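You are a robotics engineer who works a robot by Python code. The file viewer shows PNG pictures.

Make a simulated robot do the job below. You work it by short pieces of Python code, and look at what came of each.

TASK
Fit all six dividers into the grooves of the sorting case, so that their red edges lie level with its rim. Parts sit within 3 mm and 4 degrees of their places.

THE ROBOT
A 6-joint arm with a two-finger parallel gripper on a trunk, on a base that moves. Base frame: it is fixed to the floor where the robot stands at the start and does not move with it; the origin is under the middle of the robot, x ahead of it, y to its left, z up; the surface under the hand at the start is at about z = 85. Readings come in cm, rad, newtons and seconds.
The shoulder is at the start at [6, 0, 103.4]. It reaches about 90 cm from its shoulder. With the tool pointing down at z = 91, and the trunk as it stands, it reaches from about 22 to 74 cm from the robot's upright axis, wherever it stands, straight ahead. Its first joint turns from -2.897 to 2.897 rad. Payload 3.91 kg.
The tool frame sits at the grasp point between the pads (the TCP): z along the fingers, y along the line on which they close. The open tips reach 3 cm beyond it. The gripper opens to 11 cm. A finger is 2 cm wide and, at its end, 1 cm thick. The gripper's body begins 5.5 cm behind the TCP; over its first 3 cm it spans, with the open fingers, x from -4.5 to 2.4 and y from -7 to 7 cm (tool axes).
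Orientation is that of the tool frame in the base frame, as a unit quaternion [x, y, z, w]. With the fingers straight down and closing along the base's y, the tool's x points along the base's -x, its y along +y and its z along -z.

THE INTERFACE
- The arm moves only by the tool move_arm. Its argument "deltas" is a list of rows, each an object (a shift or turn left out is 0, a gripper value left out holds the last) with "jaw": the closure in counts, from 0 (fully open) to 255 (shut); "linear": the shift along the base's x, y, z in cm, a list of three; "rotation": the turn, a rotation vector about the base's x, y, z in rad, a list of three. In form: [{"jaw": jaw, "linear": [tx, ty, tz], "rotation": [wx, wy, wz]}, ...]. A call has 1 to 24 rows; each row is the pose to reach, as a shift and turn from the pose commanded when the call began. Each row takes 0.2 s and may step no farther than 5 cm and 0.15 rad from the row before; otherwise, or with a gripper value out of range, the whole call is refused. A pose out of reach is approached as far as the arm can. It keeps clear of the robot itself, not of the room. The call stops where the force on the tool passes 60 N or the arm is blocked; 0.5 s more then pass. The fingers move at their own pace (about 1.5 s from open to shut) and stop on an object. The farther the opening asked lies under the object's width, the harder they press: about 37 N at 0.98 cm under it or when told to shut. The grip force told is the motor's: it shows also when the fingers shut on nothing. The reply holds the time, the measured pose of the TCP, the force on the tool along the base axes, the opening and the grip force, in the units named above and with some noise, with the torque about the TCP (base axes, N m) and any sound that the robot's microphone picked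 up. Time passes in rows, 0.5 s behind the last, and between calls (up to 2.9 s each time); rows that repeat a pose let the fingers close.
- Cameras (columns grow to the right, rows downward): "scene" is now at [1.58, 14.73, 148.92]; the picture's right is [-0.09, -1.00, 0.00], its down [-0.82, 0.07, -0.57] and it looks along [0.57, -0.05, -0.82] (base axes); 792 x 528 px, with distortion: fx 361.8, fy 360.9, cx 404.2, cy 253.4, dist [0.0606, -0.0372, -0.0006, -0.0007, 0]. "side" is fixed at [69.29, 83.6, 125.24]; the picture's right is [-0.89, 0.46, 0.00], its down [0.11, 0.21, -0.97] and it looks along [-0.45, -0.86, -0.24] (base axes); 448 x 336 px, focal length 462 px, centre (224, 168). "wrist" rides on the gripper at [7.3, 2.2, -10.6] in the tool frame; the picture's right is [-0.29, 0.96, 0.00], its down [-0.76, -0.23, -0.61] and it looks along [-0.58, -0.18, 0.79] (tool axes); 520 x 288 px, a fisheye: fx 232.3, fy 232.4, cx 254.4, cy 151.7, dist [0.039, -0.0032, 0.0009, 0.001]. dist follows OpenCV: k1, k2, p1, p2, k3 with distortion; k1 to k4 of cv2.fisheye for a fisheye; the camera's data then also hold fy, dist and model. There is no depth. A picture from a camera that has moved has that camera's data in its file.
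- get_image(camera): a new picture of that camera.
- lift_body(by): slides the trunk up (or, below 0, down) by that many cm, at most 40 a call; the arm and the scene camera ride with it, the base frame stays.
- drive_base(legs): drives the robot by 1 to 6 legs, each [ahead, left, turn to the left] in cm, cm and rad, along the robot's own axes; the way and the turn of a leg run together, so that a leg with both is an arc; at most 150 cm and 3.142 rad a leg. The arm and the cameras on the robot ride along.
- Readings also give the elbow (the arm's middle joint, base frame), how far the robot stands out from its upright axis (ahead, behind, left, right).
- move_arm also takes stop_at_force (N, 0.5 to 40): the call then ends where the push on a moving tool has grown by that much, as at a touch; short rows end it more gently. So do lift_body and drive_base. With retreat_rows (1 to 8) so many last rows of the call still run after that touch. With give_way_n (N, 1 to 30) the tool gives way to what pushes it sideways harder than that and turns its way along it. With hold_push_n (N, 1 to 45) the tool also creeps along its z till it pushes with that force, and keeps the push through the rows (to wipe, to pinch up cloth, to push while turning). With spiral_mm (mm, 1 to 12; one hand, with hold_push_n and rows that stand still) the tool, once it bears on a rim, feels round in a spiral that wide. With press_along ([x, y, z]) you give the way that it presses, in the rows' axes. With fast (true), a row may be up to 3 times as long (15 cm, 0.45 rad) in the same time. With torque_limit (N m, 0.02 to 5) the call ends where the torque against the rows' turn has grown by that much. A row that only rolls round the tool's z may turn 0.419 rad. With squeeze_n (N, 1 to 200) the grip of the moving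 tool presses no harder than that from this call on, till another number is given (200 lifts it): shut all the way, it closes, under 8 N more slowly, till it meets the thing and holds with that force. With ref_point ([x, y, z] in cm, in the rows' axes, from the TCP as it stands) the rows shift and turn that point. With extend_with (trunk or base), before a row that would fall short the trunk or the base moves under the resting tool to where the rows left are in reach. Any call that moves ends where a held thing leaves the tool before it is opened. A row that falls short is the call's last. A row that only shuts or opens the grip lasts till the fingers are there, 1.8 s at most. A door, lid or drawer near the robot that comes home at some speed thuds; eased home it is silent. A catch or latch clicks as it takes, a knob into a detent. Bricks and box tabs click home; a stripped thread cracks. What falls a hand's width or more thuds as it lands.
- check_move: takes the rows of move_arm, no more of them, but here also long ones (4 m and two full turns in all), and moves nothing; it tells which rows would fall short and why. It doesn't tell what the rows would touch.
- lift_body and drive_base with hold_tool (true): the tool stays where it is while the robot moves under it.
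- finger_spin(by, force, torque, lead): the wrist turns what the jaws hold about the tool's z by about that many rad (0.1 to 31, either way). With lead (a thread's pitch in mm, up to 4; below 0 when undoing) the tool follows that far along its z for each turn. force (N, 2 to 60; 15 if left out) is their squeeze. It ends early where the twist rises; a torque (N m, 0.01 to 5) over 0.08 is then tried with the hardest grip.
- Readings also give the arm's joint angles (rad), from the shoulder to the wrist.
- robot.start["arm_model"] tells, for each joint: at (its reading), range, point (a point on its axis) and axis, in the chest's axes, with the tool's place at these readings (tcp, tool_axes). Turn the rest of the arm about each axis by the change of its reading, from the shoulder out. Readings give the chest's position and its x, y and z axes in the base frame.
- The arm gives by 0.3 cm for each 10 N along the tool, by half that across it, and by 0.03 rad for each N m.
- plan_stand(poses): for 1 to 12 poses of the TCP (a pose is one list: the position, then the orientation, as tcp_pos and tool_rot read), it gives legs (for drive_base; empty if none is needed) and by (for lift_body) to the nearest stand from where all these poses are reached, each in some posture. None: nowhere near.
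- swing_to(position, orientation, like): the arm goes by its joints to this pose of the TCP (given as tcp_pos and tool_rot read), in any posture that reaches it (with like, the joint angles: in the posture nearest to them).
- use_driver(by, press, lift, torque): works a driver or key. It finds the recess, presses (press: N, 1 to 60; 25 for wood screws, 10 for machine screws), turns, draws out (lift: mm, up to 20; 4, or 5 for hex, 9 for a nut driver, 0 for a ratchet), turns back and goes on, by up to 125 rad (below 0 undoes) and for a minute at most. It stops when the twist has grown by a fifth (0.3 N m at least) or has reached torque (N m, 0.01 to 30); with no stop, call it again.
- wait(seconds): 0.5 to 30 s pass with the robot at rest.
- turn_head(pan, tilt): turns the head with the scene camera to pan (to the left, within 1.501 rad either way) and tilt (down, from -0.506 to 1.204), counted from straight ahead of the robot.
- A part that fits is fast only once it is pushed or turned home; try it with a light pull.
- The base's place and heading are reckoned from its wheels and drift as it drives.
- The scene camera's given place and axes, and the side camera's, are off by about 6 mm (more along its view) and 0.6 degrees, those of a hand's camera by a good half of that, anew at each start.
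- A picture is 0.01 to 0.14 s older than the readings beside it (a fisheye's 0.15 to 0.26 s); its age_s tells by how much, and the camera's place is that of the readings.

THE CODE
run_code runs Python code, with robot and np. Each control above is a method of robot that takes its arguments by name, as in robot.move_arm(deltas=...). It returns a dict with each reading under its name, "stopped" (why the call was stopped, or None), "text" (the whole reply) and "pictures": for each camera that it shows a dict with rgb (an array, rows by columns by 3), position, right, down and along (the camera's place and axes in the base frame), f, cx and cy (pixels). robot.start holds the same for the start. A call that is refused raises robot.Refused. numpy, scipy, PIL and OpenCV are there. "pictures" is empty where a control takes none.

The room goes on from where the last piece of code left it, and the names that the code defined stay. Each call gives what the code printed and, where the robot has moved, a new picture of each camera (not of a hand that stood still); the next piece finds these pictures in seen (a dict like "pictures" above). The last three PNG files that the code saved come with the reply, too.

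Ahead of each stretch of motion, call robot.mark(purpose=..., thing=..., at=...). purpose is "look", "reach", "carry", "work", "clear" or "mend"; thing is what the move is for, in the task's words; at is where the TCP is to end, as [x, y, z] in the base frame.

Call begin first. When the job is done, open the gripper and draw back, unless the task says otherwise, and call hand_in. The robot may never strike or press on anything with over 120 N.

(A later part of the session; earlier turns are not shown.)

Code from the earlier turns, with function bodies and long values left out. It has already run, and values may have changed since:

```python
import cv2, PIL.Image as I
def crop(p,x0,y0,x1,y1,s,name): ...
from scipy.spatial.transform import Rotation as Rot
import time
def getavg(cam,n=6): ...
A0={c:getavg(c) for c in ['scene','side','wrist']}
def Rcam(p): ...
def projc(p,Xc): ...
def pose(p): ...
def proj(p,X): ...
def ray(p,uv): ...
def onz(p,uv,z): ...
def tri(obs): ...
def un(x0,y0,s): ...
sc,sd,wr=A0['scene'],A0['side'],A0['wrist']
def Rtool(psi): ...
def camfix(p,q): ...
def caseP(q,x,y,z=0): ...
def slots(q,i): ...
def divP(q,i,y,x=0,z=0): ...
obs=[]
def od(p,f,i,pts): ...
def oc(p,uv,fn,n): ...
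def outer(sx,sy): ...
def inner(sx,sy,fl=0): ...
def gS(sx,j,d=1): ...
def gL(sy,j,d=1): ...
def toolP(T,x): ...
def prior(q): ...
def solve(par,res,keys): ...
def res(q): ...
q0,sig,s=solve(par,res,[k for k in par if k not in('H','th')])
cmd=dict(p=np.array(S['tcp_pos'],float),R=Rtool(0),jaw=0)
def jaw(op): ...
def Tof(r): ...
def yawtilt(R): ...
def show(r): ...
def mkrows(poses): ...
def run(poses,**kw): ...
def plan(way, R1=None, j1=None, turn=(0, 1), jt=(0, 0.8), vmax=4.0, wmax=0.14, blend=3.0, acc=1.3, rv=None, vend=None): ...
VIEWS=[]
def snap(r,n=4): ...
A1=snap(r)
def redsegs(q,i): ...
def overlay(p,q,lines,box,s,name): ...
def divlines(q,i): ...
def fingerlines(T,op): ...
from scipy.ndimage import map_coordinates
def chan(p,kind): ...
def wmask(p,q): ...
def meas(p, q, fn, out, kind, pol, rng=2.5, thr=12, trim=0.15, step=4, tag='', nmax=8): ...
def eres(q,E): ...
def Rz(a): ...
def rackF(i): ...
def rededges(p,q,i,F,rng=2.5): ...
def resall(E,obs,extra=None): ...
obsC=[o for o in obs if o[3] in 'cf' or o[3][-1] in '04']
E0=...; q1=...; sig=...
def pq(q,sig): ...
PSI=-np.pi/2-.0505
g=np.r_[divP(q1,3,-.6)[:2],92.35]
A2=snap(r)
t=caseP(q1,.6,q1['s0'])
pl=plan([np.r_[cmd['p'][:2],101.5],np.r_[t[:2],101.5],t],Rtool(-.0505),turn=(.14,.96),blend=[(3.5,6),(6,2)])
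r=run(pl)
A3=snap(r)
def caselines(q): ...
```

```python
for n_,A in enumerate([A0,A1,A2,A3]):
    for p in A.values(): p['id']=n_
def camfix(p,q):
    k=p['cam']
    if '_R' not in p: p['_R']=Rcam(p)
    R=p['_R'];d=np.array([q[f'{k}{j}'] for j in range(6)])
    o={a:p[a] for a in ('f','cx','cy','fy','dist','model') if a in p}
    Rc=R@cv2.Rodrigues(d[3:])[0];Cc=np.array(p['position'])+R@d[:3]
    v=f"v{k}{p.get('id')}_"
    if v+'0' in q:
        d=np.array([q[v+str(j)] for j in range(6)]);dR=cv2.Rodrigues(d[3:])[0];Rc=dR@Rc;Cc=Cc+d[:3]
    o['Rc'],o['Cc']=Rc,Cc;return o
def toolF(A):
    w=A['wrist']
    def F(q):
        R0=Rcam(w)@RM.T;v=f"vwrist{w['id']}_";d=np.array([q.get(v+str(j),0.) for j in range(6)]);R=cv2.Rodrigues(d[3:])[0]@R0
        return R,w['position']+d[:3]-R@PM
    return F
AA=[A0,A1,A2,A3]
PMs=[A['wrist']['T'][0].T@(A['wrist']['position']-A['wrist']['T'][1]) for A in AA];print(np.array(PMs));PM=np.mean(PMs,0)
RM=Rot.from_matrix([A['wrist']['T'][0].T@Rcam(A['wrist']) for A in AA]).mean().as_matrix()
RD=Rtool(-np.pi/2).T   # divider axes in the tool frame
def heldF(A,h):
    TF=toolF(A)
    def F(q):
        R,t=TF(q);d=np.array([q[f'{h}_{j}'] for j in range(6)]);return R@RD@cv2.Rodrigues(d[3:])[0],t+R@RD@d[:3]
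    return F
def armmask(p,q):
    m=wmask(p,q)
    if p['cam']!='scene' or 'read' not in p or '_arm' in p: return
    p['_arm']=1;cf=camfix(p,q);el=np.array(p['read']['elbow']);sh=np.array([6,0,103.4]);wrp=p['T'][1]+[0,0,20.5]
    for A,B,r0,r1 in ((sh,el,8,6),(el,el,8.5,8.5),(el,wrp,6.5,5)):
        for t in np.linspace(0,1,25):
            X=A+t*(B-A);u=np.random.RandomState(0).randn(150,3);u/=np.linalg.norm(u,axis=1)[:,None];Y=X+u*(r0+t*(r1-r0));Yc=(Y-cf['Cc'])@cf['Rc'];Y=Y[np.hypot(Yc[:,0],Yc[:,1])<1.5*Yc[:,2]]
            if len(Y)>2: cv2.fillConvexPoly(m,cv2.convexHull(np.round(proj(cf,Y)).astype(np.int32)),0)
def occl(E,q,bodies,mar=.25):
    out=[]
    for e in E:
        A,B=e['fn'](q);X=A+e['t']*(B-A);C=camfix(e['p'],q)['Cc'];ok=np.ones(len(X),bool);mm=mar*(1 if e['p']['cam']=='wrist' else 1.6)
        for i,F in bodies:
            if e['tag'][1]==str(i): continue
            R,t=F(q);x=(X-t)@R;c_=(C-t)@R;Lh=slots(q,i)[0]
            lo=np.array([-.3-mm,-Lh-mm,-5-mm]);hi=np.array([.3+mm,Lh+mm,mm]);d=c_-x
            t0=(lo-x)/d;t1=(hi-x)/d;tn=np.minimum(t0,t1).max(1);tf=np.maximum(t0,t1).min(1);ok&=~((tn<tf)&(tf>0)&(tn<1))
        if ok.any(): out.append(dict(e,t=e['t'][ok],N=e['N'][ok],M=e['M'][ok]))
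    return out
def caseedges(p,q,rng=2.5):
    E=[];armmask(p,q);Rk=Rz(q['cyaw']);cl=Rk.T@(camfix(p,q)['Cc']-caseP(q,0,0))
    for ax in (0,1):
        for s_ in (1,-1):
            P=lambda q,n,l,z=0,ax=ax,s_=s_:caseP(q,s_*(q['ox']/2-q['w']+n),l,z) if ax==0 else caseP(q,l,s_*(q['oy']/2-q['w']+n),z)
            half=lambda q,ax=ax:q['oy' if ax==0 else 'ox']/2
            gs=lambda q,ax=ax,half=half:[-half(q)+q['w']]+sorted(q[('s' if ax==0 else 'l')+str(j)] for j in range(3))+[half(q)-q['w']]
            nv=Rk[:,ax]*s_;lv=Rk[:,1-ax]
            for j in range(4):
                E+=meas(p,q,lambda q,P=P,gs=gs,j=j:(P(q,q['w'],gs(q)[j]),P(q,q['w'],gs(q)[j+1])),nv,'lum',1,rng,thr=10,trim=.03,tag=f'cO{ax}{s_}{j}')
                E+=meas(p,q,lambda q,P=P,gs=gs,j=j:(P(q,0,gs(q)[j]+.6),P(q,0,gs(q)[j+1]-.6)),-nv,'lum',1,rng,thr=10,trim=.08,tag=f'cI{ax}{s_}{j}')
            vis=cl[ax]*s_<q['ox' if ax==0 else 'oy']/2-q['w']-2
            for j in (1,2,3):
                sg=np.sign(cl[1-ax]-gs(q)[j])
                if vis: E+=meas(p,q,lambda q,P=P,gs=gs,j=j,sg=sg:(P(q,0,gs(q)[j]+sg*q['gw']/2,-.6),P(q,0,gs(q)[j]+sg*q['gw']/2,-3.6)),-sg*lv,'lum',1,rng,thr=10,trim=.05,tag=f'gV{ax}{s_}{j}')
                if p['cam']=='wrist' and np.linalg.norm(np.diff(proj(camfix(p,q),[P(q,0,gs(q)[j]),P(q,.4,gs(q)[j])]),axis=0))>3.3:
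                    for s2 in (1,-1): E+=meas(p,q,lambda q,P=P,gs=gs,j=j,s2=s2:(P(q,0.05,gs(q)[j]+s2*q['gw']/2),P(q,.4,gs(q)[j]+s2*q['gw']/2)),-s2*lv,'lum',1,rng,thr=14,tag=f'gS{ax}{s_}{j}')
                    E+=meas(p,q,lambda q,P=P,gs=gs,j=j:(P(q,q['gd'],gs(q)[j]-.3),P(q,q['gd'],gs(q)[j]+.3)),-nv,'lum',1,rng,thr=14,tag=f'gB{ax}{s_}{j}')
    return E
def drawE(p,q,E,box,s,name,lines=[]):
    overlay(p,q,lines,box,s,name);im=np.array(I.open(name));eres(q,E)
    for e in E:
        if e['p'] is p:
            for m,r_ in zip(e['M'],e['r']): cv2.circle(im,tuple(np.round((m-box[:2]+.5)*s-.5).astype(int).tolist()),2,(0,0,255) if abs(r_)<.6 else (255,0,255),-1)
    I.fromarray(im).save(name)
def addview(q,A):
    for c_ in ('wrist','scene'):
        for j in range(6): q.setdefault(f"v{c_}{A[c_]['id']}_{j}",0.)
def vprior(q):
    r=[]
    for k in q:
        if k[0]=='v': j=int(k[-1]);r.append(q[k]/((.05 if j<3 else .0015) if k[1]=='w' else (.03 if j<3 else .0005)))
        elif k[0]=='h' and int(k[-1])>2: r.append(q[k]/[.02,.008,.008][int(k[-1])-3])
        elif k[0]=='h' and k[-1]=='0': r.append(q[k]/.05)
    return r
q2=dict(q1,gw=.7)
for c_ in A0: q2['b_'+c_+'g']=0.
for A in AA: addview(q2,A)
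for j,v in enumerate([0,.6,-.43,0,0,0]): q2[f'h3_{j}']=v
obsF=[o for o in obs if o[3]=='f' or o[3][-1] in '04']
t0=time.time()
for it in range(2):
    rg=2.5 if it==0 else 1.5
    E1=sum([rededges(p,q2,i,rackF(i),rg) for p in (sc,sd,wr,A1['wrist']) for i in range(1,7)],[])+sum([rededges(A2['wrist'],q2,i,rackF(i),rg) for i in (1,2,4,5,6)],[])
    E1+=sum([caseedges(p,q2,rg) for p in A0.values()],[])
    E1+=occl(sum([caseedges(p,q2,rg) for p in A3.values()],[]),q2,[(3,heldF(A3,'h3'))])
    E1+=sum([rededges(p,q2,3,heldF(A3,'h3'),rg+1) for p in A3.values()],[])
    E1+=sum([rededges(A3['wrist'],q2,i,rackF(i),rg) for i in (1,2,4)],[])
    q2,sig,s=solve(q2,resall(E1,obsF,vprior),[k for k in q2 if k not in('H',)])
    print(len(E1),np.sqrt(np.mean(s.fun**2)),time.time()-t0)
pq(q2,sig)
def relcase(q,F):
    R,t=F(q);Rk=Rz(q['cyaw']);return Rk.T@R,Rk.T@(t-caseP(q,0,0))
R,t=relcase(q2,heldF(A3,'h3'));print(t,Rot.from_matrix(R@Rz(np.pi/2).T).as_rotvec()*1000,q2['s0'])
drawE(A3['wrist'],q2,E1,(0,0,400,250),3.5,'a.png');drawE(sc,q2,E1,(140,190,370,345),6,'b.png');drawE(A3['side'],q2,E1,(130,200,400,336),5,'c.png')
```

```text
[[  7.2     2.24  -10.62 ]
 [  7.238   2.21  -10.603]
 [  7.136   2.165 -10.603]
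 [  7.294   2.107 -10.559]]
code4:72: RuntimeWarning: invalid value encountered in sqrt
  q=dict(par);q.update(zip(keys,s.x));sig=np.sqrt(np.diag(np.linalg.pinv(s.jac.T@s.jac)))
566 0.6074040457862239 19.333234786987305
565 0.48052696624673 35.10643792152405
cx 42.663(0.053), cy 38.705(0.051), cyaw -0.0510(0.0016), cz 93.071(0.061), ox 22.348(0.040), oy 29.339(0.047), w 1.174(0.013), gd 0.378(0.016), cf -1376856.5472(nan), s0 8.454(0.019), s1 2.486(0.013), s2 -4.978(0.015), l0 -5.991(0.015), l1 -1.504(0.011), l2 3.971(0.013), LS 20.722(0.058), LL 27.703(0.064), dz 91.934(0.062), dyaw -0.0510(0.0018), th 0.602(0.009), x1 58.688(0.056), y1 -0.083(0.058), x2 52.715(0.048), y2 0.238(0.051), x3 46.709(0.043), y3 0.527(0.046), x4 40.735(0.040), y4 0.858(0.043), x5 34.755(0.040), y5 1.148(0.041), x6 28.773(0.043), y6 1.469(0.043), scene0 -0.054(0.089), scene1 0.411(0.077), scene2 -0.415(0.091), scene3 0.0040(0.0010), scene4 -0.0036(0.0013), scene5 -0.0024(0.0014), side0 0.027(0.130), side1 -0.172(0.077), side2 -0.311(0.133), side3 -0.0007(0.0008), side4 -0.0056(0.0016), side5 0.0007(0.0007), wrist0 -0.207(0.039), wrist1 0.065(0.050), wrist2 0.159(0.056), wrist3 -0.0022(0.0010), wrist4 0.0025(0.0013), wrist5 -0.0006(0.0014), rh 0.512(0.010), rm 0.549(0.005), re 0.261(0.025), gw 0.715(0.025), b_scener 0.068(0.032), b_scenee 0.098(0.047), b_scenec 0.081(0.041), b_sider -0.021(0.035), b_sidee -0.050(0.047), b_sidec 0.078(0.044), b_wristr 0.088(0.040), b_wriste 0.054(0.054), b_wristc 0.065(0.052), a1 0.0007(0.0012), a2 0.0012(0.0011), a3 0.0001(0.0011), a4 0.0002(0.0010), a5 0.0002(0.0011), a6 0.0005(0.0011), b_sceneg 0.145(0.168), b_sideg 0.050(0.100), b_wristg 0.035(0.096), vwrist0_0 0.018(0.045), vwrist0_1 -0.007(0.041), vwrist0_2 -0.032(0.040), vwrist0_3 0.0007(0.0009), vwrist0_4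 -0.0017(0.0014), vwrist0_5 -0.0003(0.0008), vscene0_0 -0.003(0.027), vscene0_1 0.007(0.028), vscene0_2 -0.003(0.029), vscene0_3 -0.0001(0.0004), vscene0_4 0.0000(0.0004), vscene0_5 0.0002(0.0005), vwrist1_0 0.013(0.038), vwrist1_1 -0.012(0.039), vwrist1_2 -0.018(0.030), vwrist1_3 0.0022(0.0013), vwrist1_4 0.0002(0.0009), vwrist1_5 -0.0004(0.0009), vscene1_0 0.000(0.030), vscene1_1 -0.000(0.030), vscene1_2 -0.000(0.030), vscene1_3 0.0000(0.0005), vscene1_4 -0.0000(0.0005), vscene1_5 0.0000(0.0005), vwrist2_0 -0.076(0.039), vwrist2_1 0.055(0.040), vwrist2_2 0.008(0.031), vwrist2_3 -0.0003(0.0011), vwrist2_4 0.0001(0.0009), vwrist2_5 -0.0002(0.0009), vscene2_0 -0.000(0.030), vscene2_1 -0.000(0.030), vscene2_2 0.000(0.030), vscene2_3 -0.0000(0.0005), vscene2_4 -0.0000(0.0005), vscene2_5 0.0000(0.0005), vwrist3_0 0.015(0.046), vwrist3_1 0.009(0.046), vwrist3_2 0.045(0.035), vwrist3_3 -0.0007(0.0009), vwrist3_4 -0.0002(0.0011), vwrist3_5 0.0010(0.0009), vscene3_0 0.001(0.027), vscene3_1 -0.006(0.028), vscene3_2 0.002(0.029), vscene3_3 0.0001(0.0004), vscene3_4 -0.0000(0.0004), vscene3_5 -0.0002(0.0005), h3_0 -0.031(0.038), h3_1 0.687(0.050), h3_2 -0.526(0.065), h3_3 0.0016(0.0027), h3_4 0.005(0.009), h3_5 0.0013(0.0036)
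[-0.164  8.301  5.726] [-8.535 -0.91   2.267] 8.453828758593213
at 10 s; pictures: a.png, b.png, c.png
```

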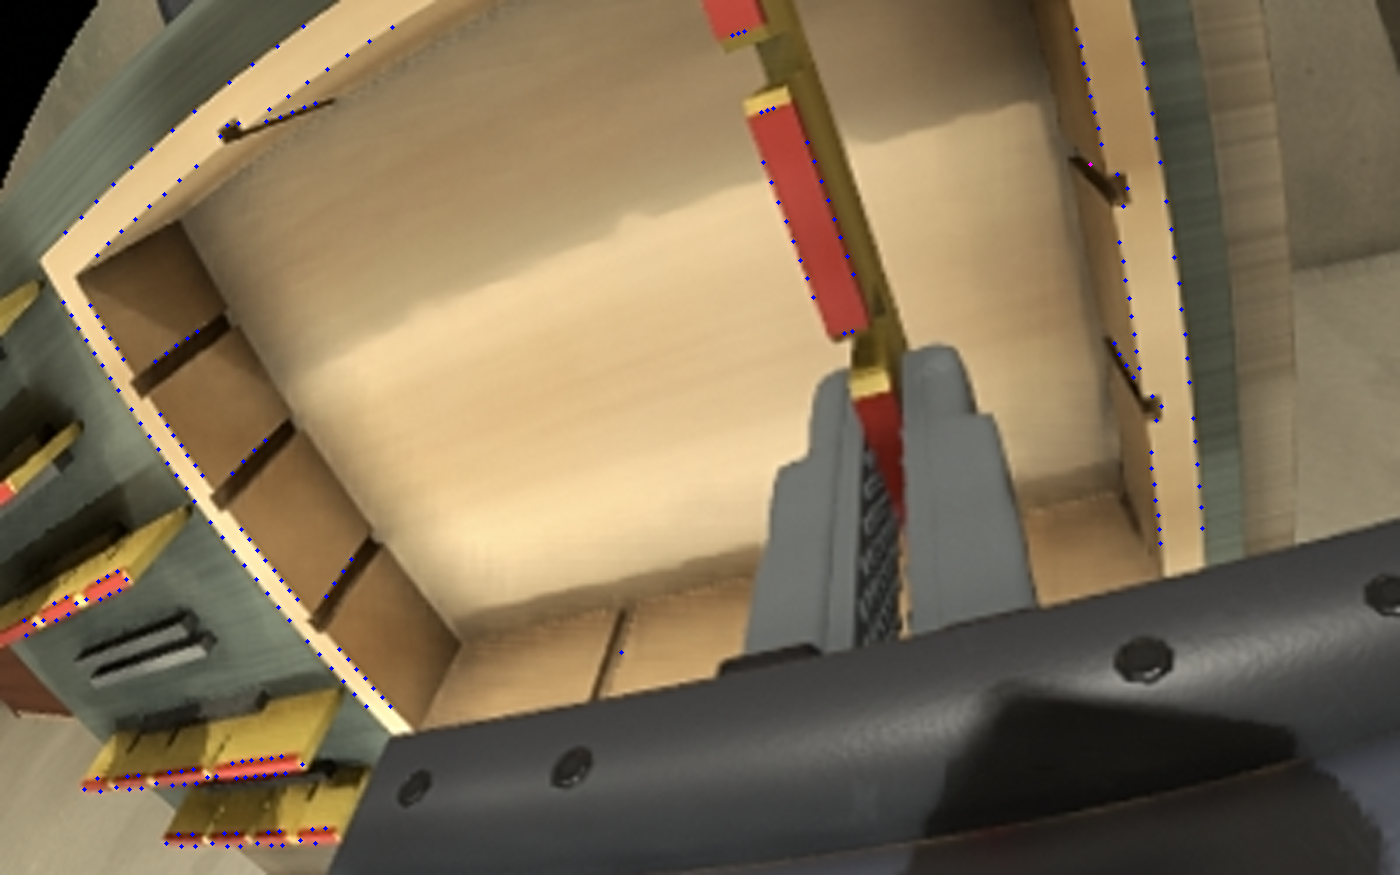

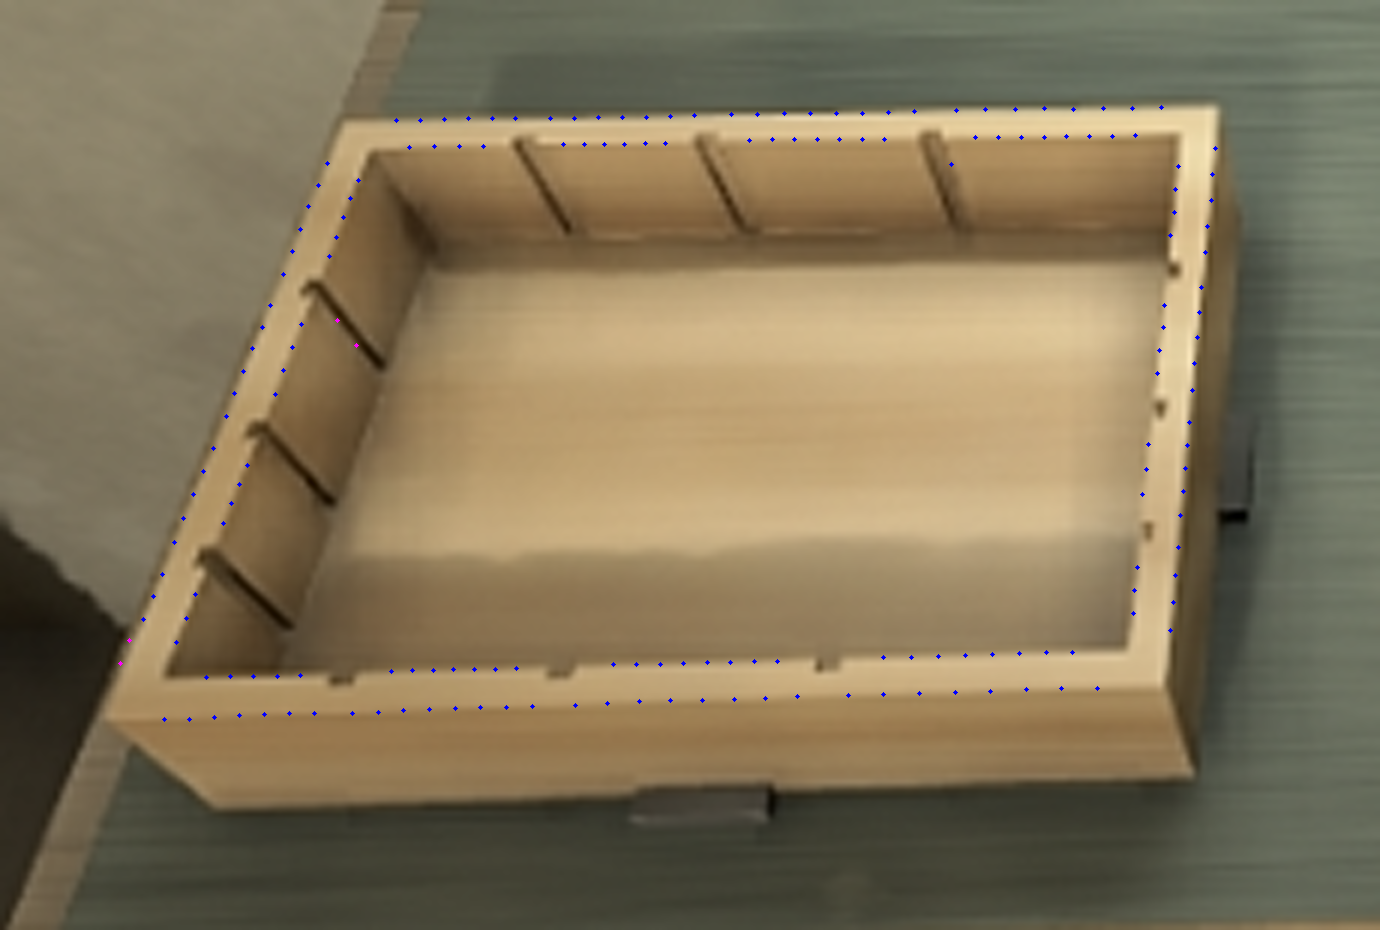

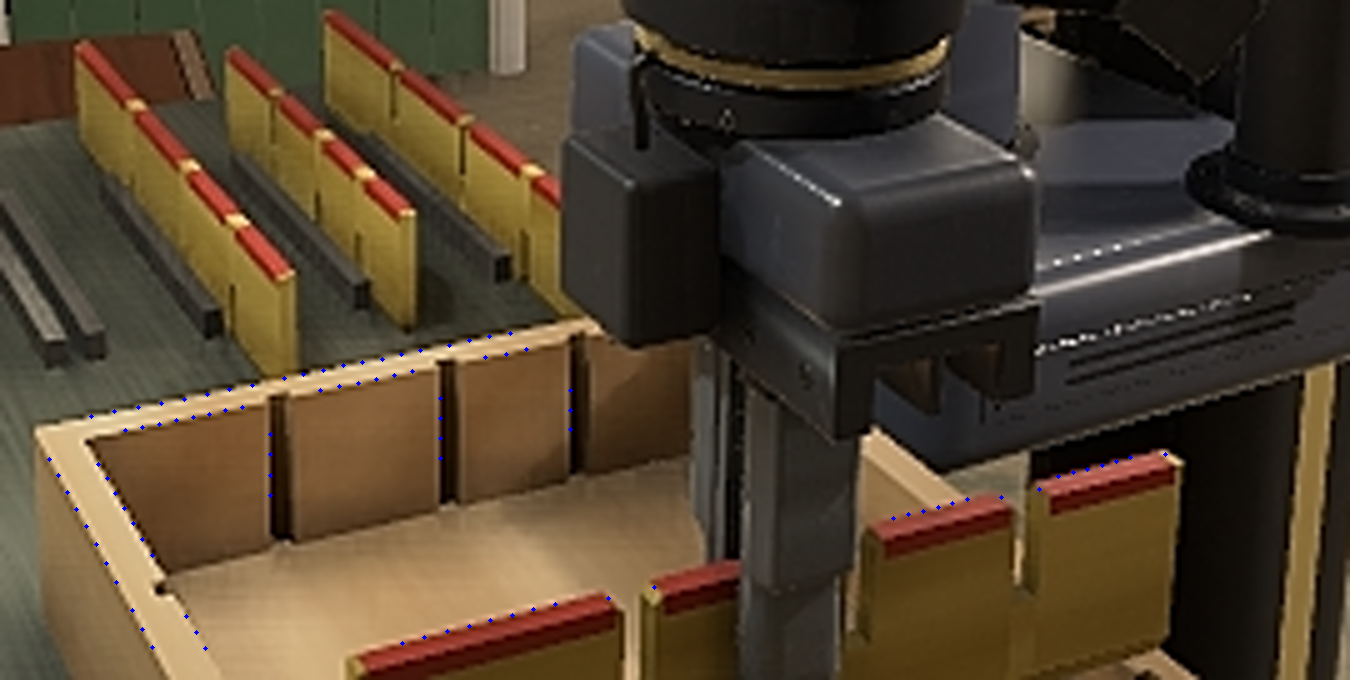

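```python
q2['cf']=88.1
print([(e['tag'],len(e['t'])) for e in E1 if e['p'] is A3['side'] and e['tag'][0]=='r'])
def insert(dxy,drop,dR=None,f=8):
    p0=cmd['p'].copy();R=cmd['R'] if dR is None else Rot.from_rotvec(dR).as_matrix()@cmd['R']
    zs=[.1,.3,.55,.8,1.1,1.45,1.85]
    while zs[-1]+.5<drop-.75: zs.append(zs[-1]+.5)
    zs+=list(zs[-1]+(drop-zs[-1])*np.array([.35,.62,.84,1.]))
    return run([(p0+np.r_[dxy[:2],-z],R,None) for z in zs],stop_at_force=f)
d=Rz(q2['cyaw'])@[.16,.19,0]
robot.mark(purpose='carry',thing='first short divider',at=(cmd['p']+d+[0,0,-5.9]).tolist())
r=insert(d,5.9);A4=snap(r)
def tagview(A):
    for p in A.values(): p['id']=[v is A for v in VIEWS].index(True)+1
def seatF(i):
    def F(q):
        if i%2: return Rz(q['cyaw']+np.pi/2),caseP(q,0,q['s'+str({3:0,1:1,5:2}[i])])
        return Rz(q['cyaw']+(np.pi if i==2 else 0)),caseP(q,q['l'+str({6:0,2:1,4:2}[i])],0)
    return F
placed=[]
def locate(A,i,h0,verbose=True):
    tagview(A);q=dict(Q);addview(q,A);h=f"h{A['wrist']['id']}"
    for j in range(6): q[f'{h}_{j}']=h0[j]
    keys=[k for k in q if k not in Q];F=heldF(A,h);bodies=[(i,F)]+[(k,seatF(k)) for k in placed]
    for rg in (3,1.5):
        E=[]
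        for p in A.values(): armmask(p,q);E+=caseedges(p,q,rg)+rededges(p,q,i,F,rg)
        E=occl(E,q,bodies)
        q,sig,s=solve(q,lambda q:np.r_[eres(q,E),vprior({k:q[k] for k in keys})],keys)
    R,t=F(q);Rs,ts=seatF(i)(q);rv=Rot.from_matrix(R@Rs.T).as_rotvec();hh=np.array([q[f'{h}_{j}'] for j in range(6)])
    if verbose:
        print('rms %.2f'%np.sqrt(np.mean(s.fun**2)),{c_:sum(e['p'] is A[c_] and e['tag'][0] in 're' for e in E) for c_ in A},'held',hh,'+-',np.array([sig[f'{h}_{j}'] for j in range(6)]))
        print('off (base)',t-ts,'rot mrad',rv*1000,'tcp',toolF(A)(q)[1],'tcp by cam',toolF(A)({})[1],'psi/tilt',yawtilt(toolF(A)(q)[0]))
    return t-ts,rv,hh,q,E
Q=q2
h3=[q2[f'h3_{j}'] for j in range(6)]
o=locate(A4,3,h3)
crop(A4['scene'],140,170,370,345,5,'b.png');crop(A4['side'],130,200,400,336,4,'c.png')
```

```text
[('r3far0', 6), ('r3far1', 6), ('r3far3', 8)]
t 13.6 stop None pos [43.86 47.38 93.63] cmd [43.794 47.13  93.4  ] psi -0.0520 tilt -0.0039 0.0021 F [-0.9, -0.7, 4.9] M [0.01, 0.3, -0.08] open 0.53 grip 36.8
rms 0.58 {'scene': 7, 'side': 0, 'wrist': 5} held [-0.037  0.691 -0.495  0.008  0.005 -0.002] +- [0.021 0.006 0.038 0.008 0.009 0.005]
off (base) [-0.031  0.057  0.039] rot mrad [-7.995  9.657 -1.73 ] tcp [43.756 47.208 93.605] tcp by cam [43.865 47.201 93.676] psi/tilt (np.float64(-0.0507937631456399), array([-0.003,  0.001, -0.   ]))
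at 14 s; pictures: scene, wrist, side, b.png, c.png
```

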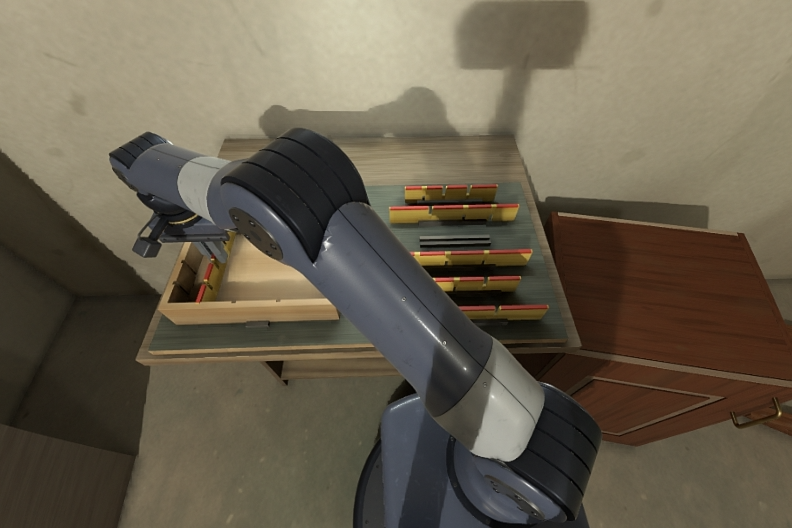

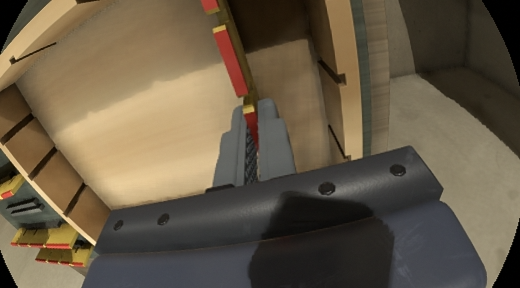

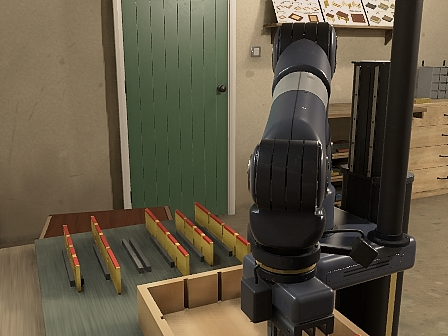

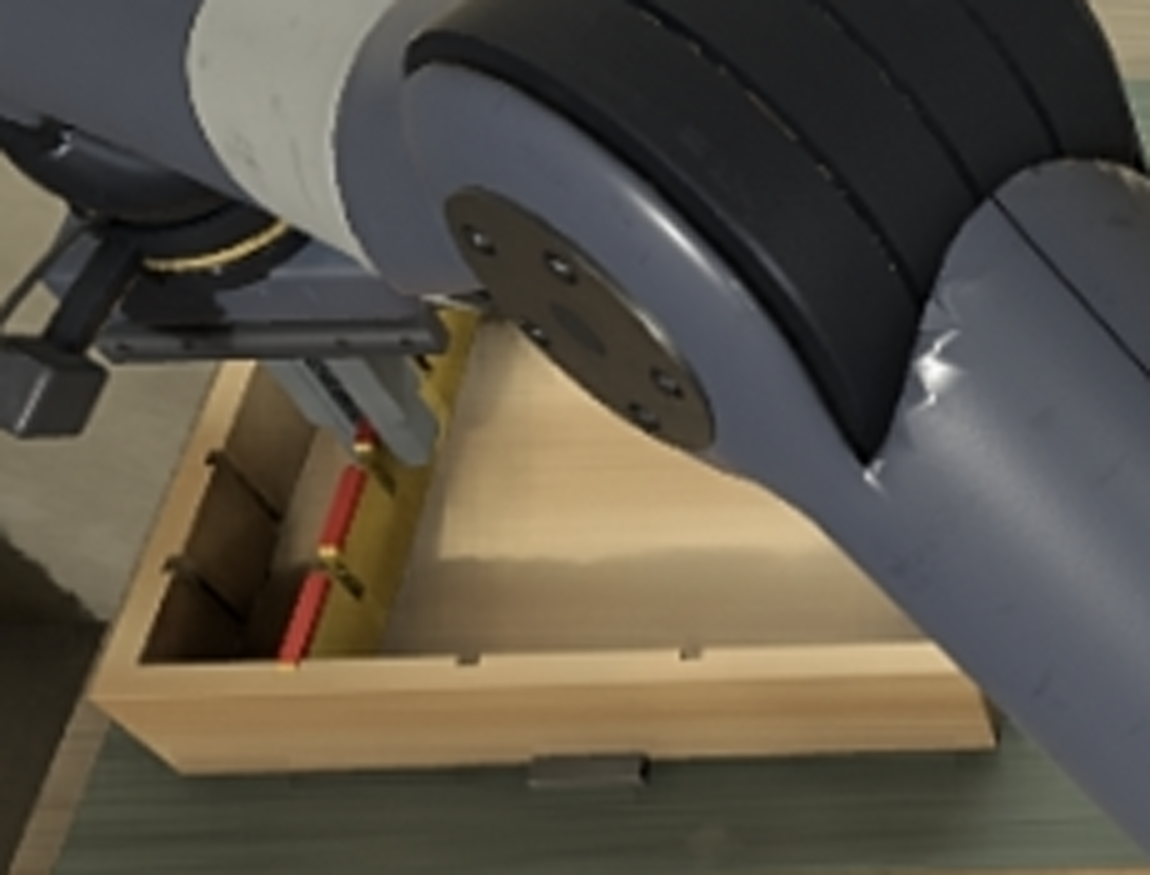

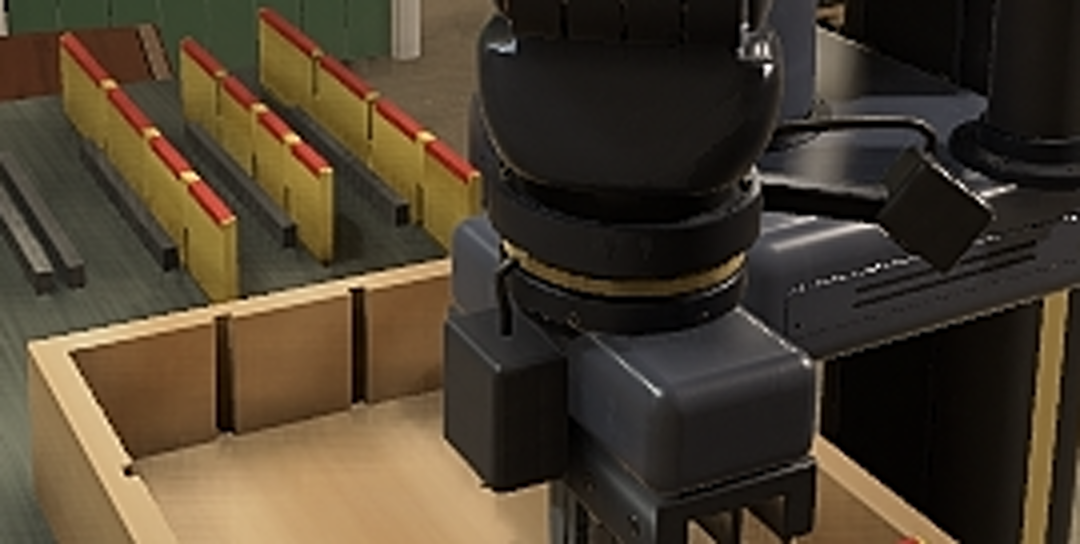

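```python
OP=jaw(2.8)
def fetch(i,gy,psi,name,prev):
    g=rackF(i)(Q);g=g[1]+g[0]@[0,gy,0];g[2]=92.35;g[:2]-=[.04,.03]
    p0=cmd['p'].copy()
    robot.mark(purpose='clear',thing=prev,at=(p0+[0,0,.15]).tolist())
    run([(p0,cmd['R'],OP)])
    pl=plan([np.r_[p0[:2],101.],np.r_[g[:2],101.],g],Rtool(psi),turn=(.08,.88),blend=[(4,7),(7,4.5)],acc=1.1)
    pl.append((g,Rtool(psi),255))
    ck=robot.check_move(deltas=mkrows(pl))['text'];print(len(pl),ck);assert ck=='every row is in reach'
    robot.mark(purpose='reach',thing=name,at=g.tolist())
    return run(pl)
r=fetch(6,0,PSI,'first long divider','first short divider');A5=snap(r);tagview(A5)
def Flines(q,i,F):
    R,t=F(q);L=[];h=q['th']/2
    for u,v in redsegs(q,i):
        c_=[R@x+t for x in np.array([[h,u,0],[h,v,0],[-h,v,0],[-h,u,0]])];L+=[(c_[k],c_[(k+1)%4]) for k in range(4)]
    return L
placed=[3]
overlay(A5['scene'],Q,Flines(Q,3,seatF(3)),(140,190,370,345),6,'b.png')
overlay(A5['wrist'],Q,sum([divlines(Q,i) for i in (4,5,6)],[]),(100,0,520,215),3,'a.png')
```

```text
t 15.2 stop None pos [43.87 47.39 93.63] cmd [43.794 47.13  93.4  ] psi -0.0520 tilt -0.0059 0.0042 F [-0.1, -0.8, 0.7] M [0.01, 0.01, -0.03] open 2.81 grip 0.1
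21 every row is in reach
t 20.8 stop None pos [28.78  1.34 92.43] cmd [28.733  1.439 92.35 ] psi -1.6217 tilt 0.0000 0.0000 F [0.0, 0.0, 1.8] M [0.09, 0.03, -0.03] open 0.52 grip 37.2
at 21 s; pictures: scene, wrist, side, b.png, a.png
```

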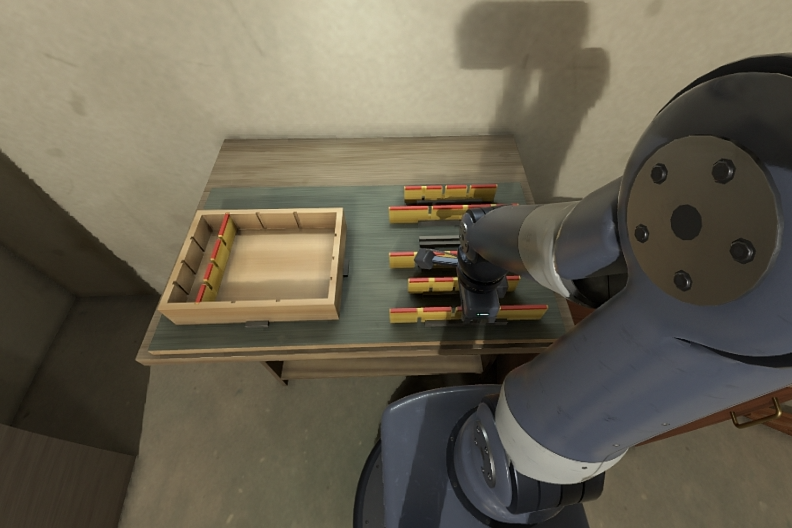

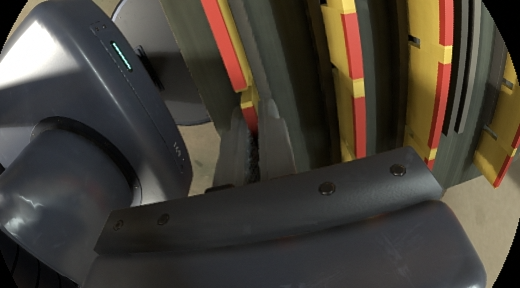

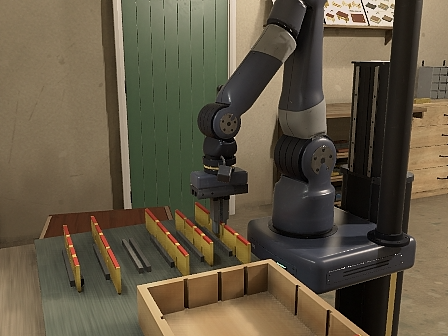

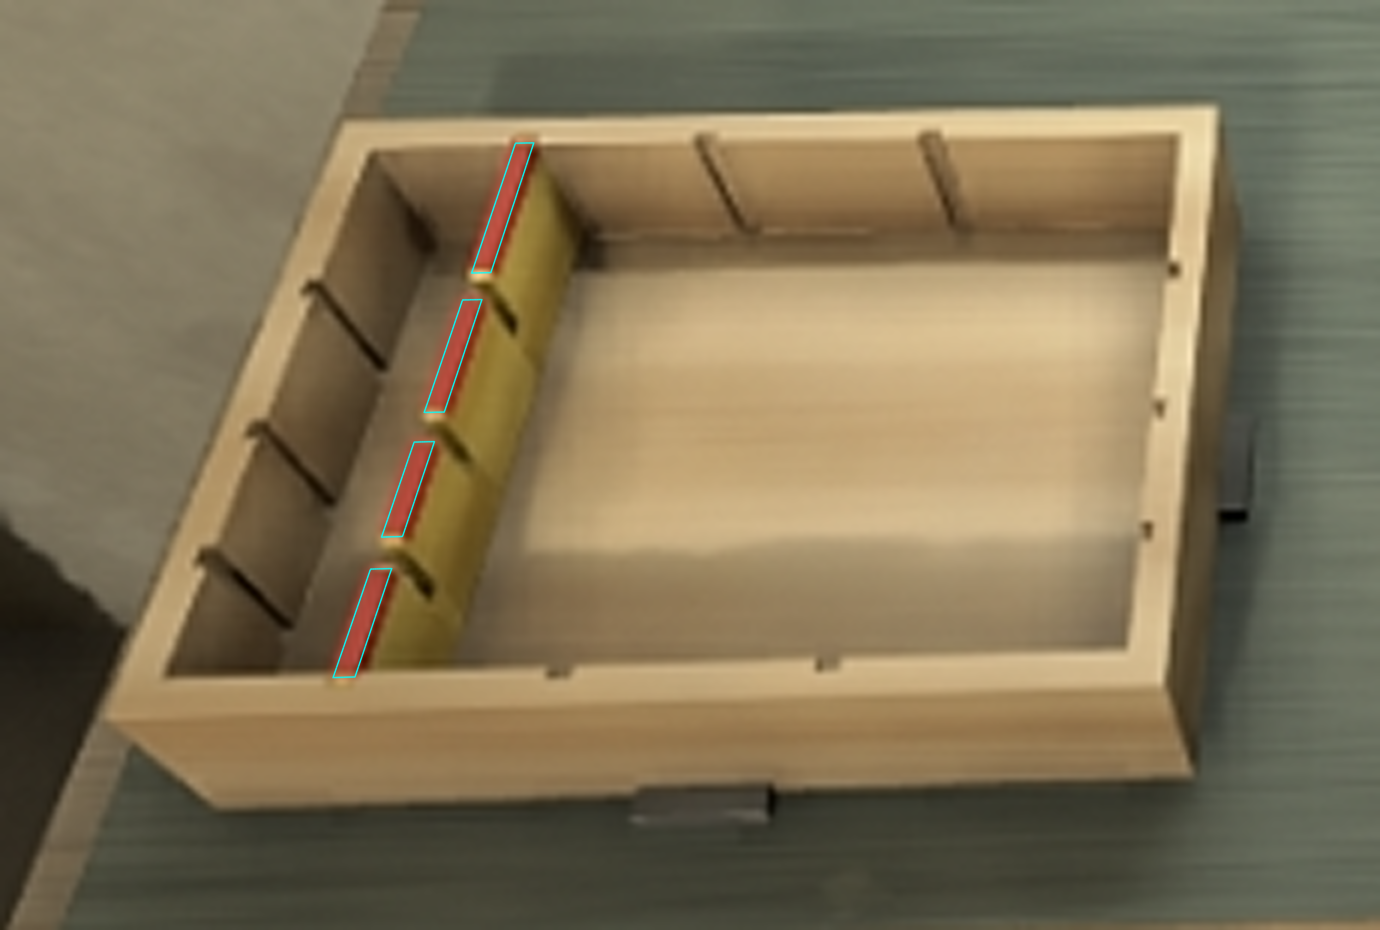

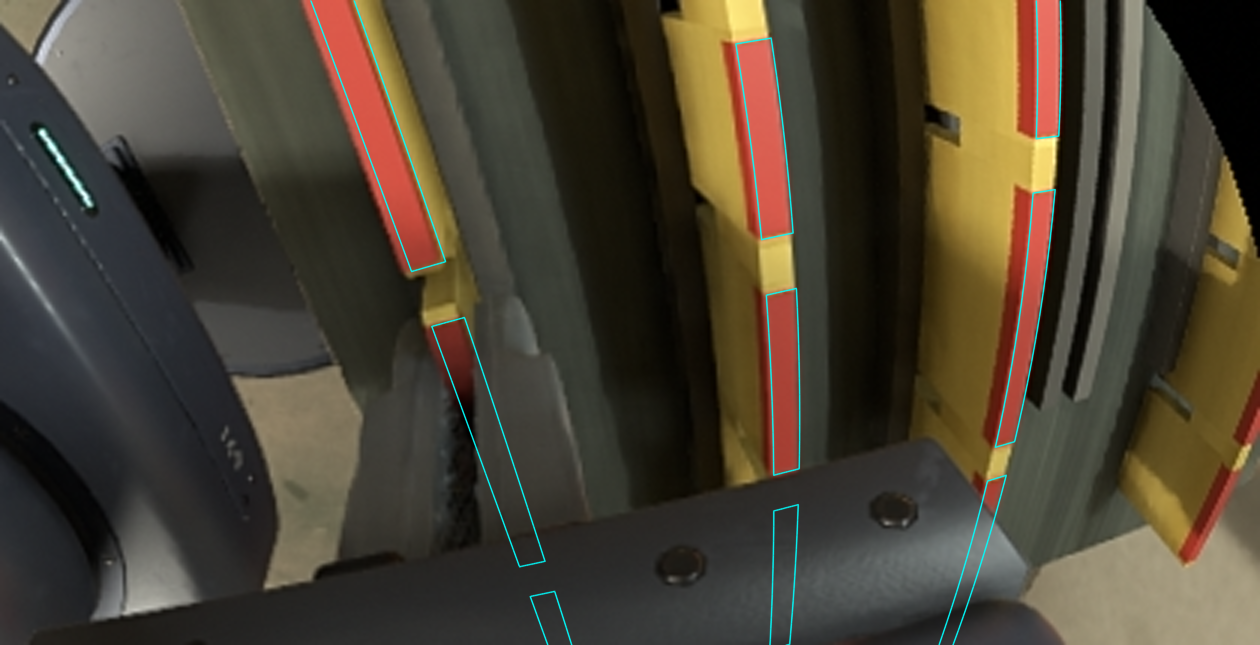

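```python
def inhand(A,i,gy,others):
    q=dict(Q);addview(q,A);h=f"h{A['wrist']['id']}"
    for j,v in enumerate([-.03,-gy,-.5,0,0,0]): q[f'{h}_{j}']=v
    keys=[k for k in q if k not in Q];F=heldF(A,h)
    for rg in (4,1.5):
        E=rededges(A['wrist'],q,i,F,rg)+sum([rededges(A['wrist'],q,k,rackF(k),rg) for k in others],[])
        for c_ in ('scene','side'): armmask(A[c_],q);E+=rededges(A[c_],q,i,F,1.5)
        q,sig,s=solve(q,lambda q:np.r_[eres(q,E),vprior({k:q[k] for k in keys})],keys)
    hh=np.array([q[f'{h}_{j}'] for j in range(6)]);print('in hand',hh,'tcp',toolF(A)(q)[1]);return hh
def carry(i,hh,psi,name,rv=None,turn=(.14,.96),corr=(0,0,0),**kw):
    Rs,ts=seatF(i)(Q);t=ts-Rs@hh[:3]+corr;end=t.copy();t[2]+=5.7
    pl=plan([np.r_[cmd['p'][:2],101.5],np.r_[t[:2],101.5],t],Rtool(psi),turn=turn,blend=[(3.5,6),(6,2)],rv=rv,**kw)
    ck=robot.check_move(deltas=mkrows(pl))['text'];print(len(pl),ck);assert ck=='every row is in reach'
    robot.mark(purpose='carry',thing=name,at=end.tolist())
    return run(pl)
h6=inhand(A5,6,0,[4,5])
r=carry(6,h6,PSI,'first long divider');A6=snap(r)
o=locate(A6,6,h6)
drawE(A6['wrist'],o[3],o[4],(100,0,520,230),3,'a.png');drawE(A6['scene'],o[3],o[4],(140,190,370,345),6,'b.png');drawE(A6['side'],o[3],o[4],(130,200,420,336),5,'c.png')
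```

```text
in hand [-0.022  0.022 -0.532  0.004  0.     0.003] tcp [28.716  1.436 92.425]
15 every row is in reach
t 24.7 stop None pos [36.76 39.07 99.28] cmd [36.701 38.987 99.303] psi -1.6217 tilt 0.0000 0.0000 F [-0.3, -0.2, 0.4] M [0.03, 0.02, 0.01] open 0.52 grip 36.9
rms 0.48 {'scene': 5, 'side': 10, 'wrist': 3} held [-0.028  0.053 -0.475  0.006  0.002  0.   ] +- [0.012 0.013 0.02  0.002 0.008 0.002]
off (base) [-0.057  0.056  5.758] rot mrad [1.614 3.21  0.417] tcp [36.649 39.013 99.304] tcp by cam [36.696 39.088 99.245] psi/tilt (np.float64(-1.6218494605120193), array([-0.004,  0.002,  0.   ]))
at 25 s; pictures: scene, wrist, side, a.png, b.png, c.png
```

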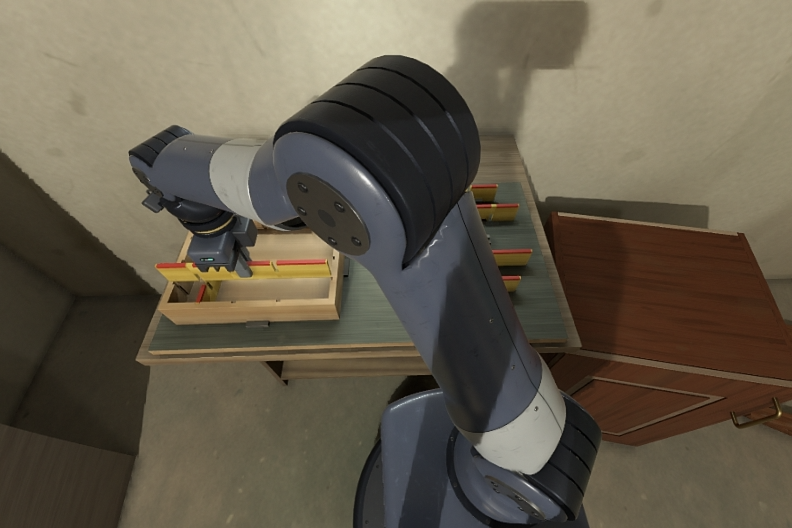

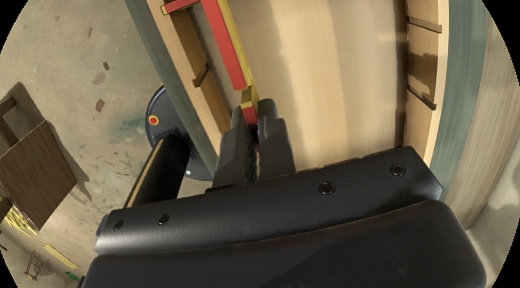

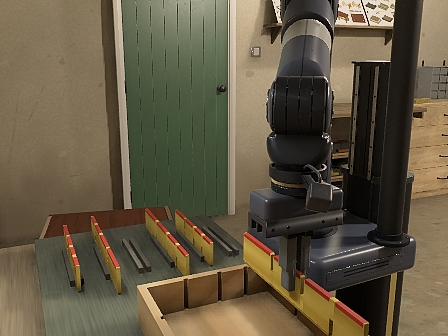

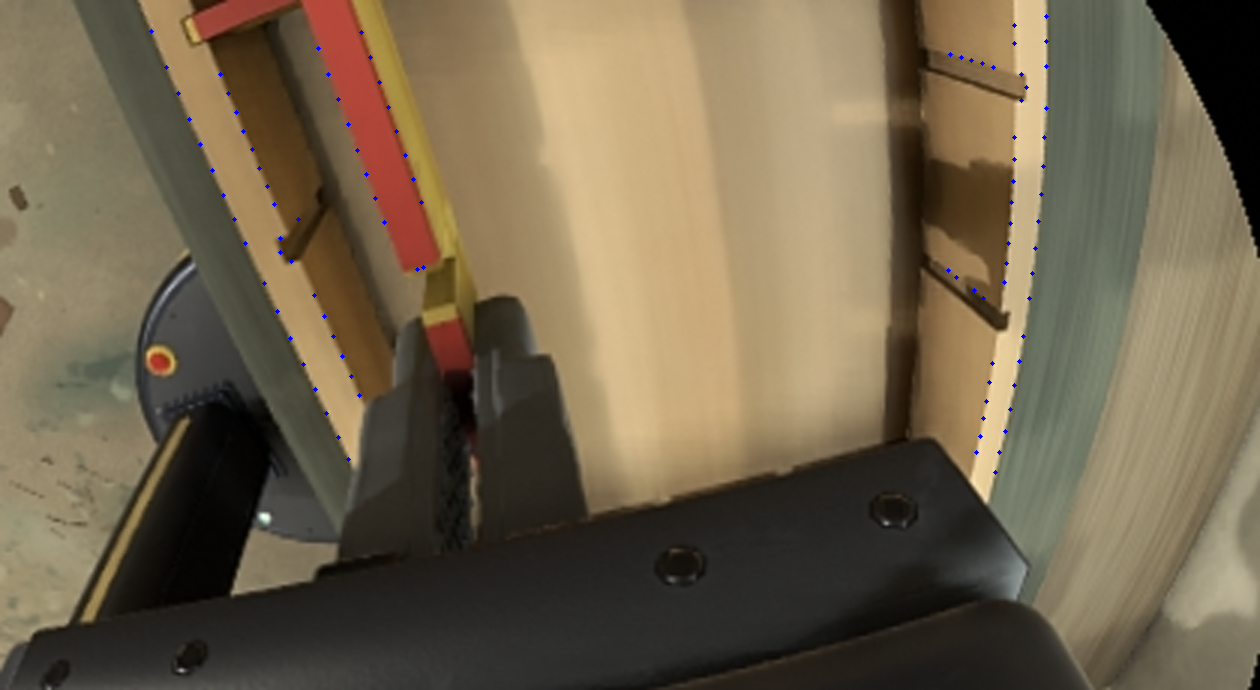

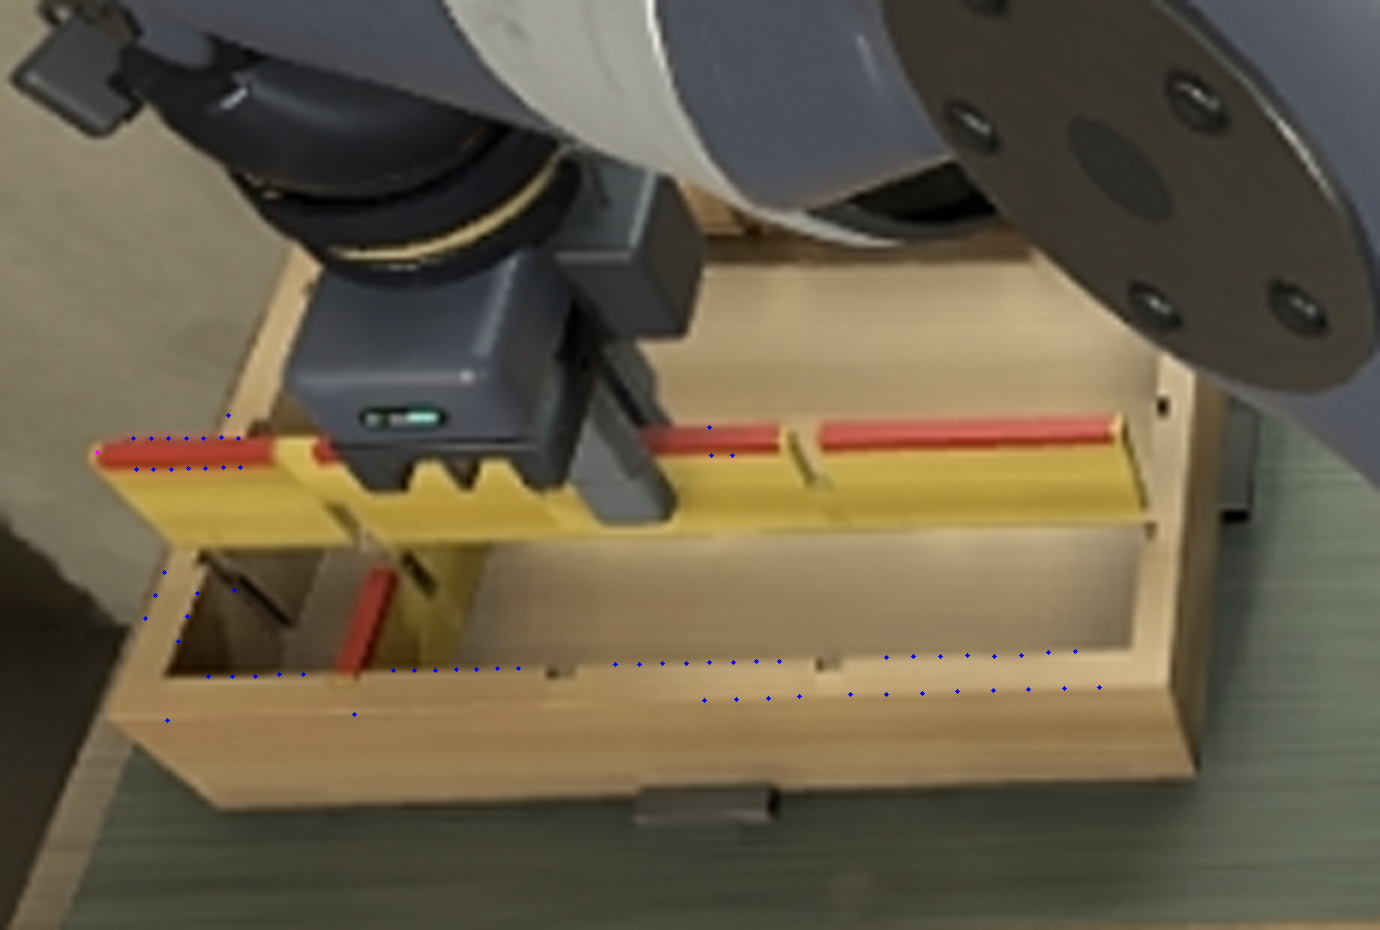

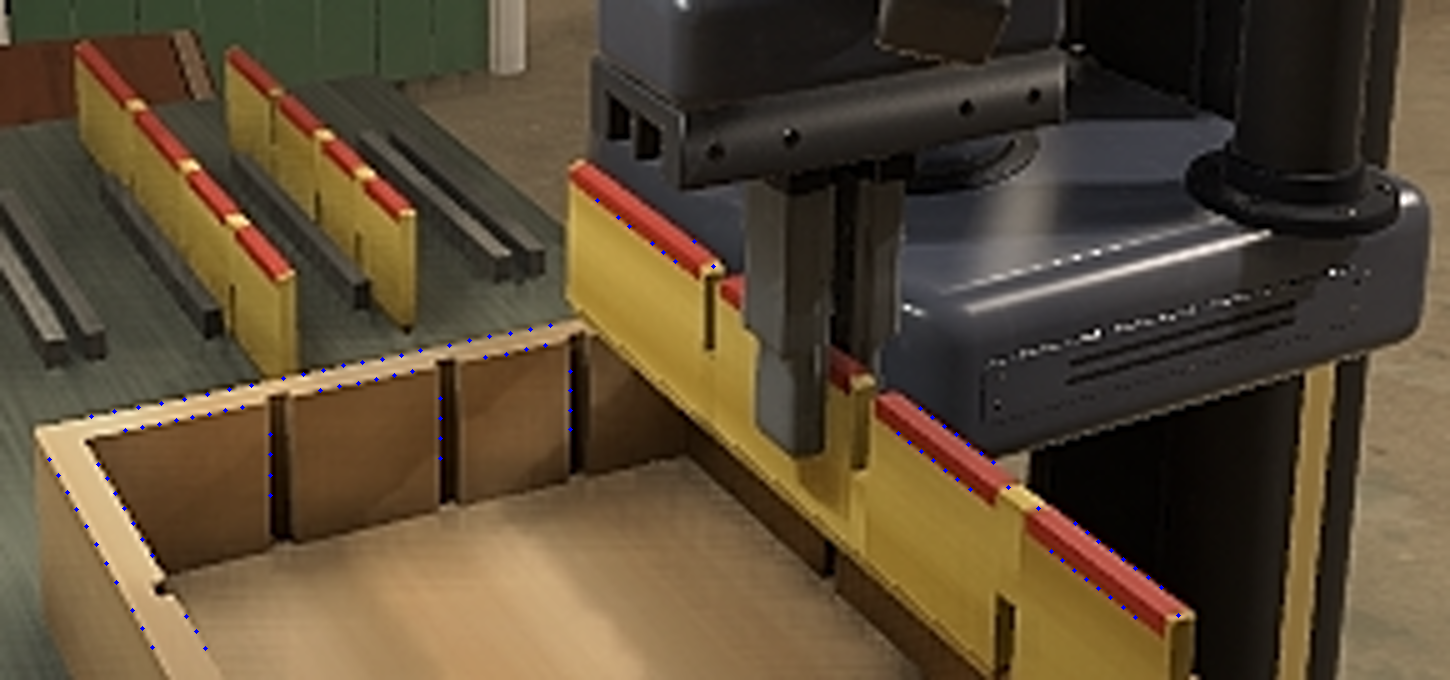

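```python
d=np.array([.05,-.08,0])
robot.mark(purpose='carry',thing='first long divider',at=(cmd['p']+d+[0,0,-5.8]).tolist())
r=insert(d,6.0);A7=snap(r);o=locate(A7,6,o[2])
crop(A7['scene'],140,170,370,345,5,'b.png');crop(A7['side'],130,200,400,336,4,'c.png')
```

```text
t 28.3 stop None pos [36.74 38.98 93.57] cmd [36.751 38.907 93.303] psi -1.6217 tilt 0.0000 0.0000 F [-0.7, 2.9, 5.4] M [0.13, 0.03, 0.04] open 0.52 grip 37.4
rms 0.60 {'scene': 5, 'side': 3, 'wrist': 3} held [-0.032  0.013 -0.581  0.012  0.001  0.003] +- [0.019 0.014 0.028 0.004 0.008 0.003]
off (base) [-0.016 -0.107  0.036] rot mrad [9.853 1.515 2.208] tcp [36.696 38.89  93.689] tcp by cam [36.721 39.077 93.595] psi/tilt (np.float64(-1.6222316713946128), array([-0.003,  0.001,  0.   ]))
at 28 s; pictures: scene, wrist, side, b.png, c.png
```

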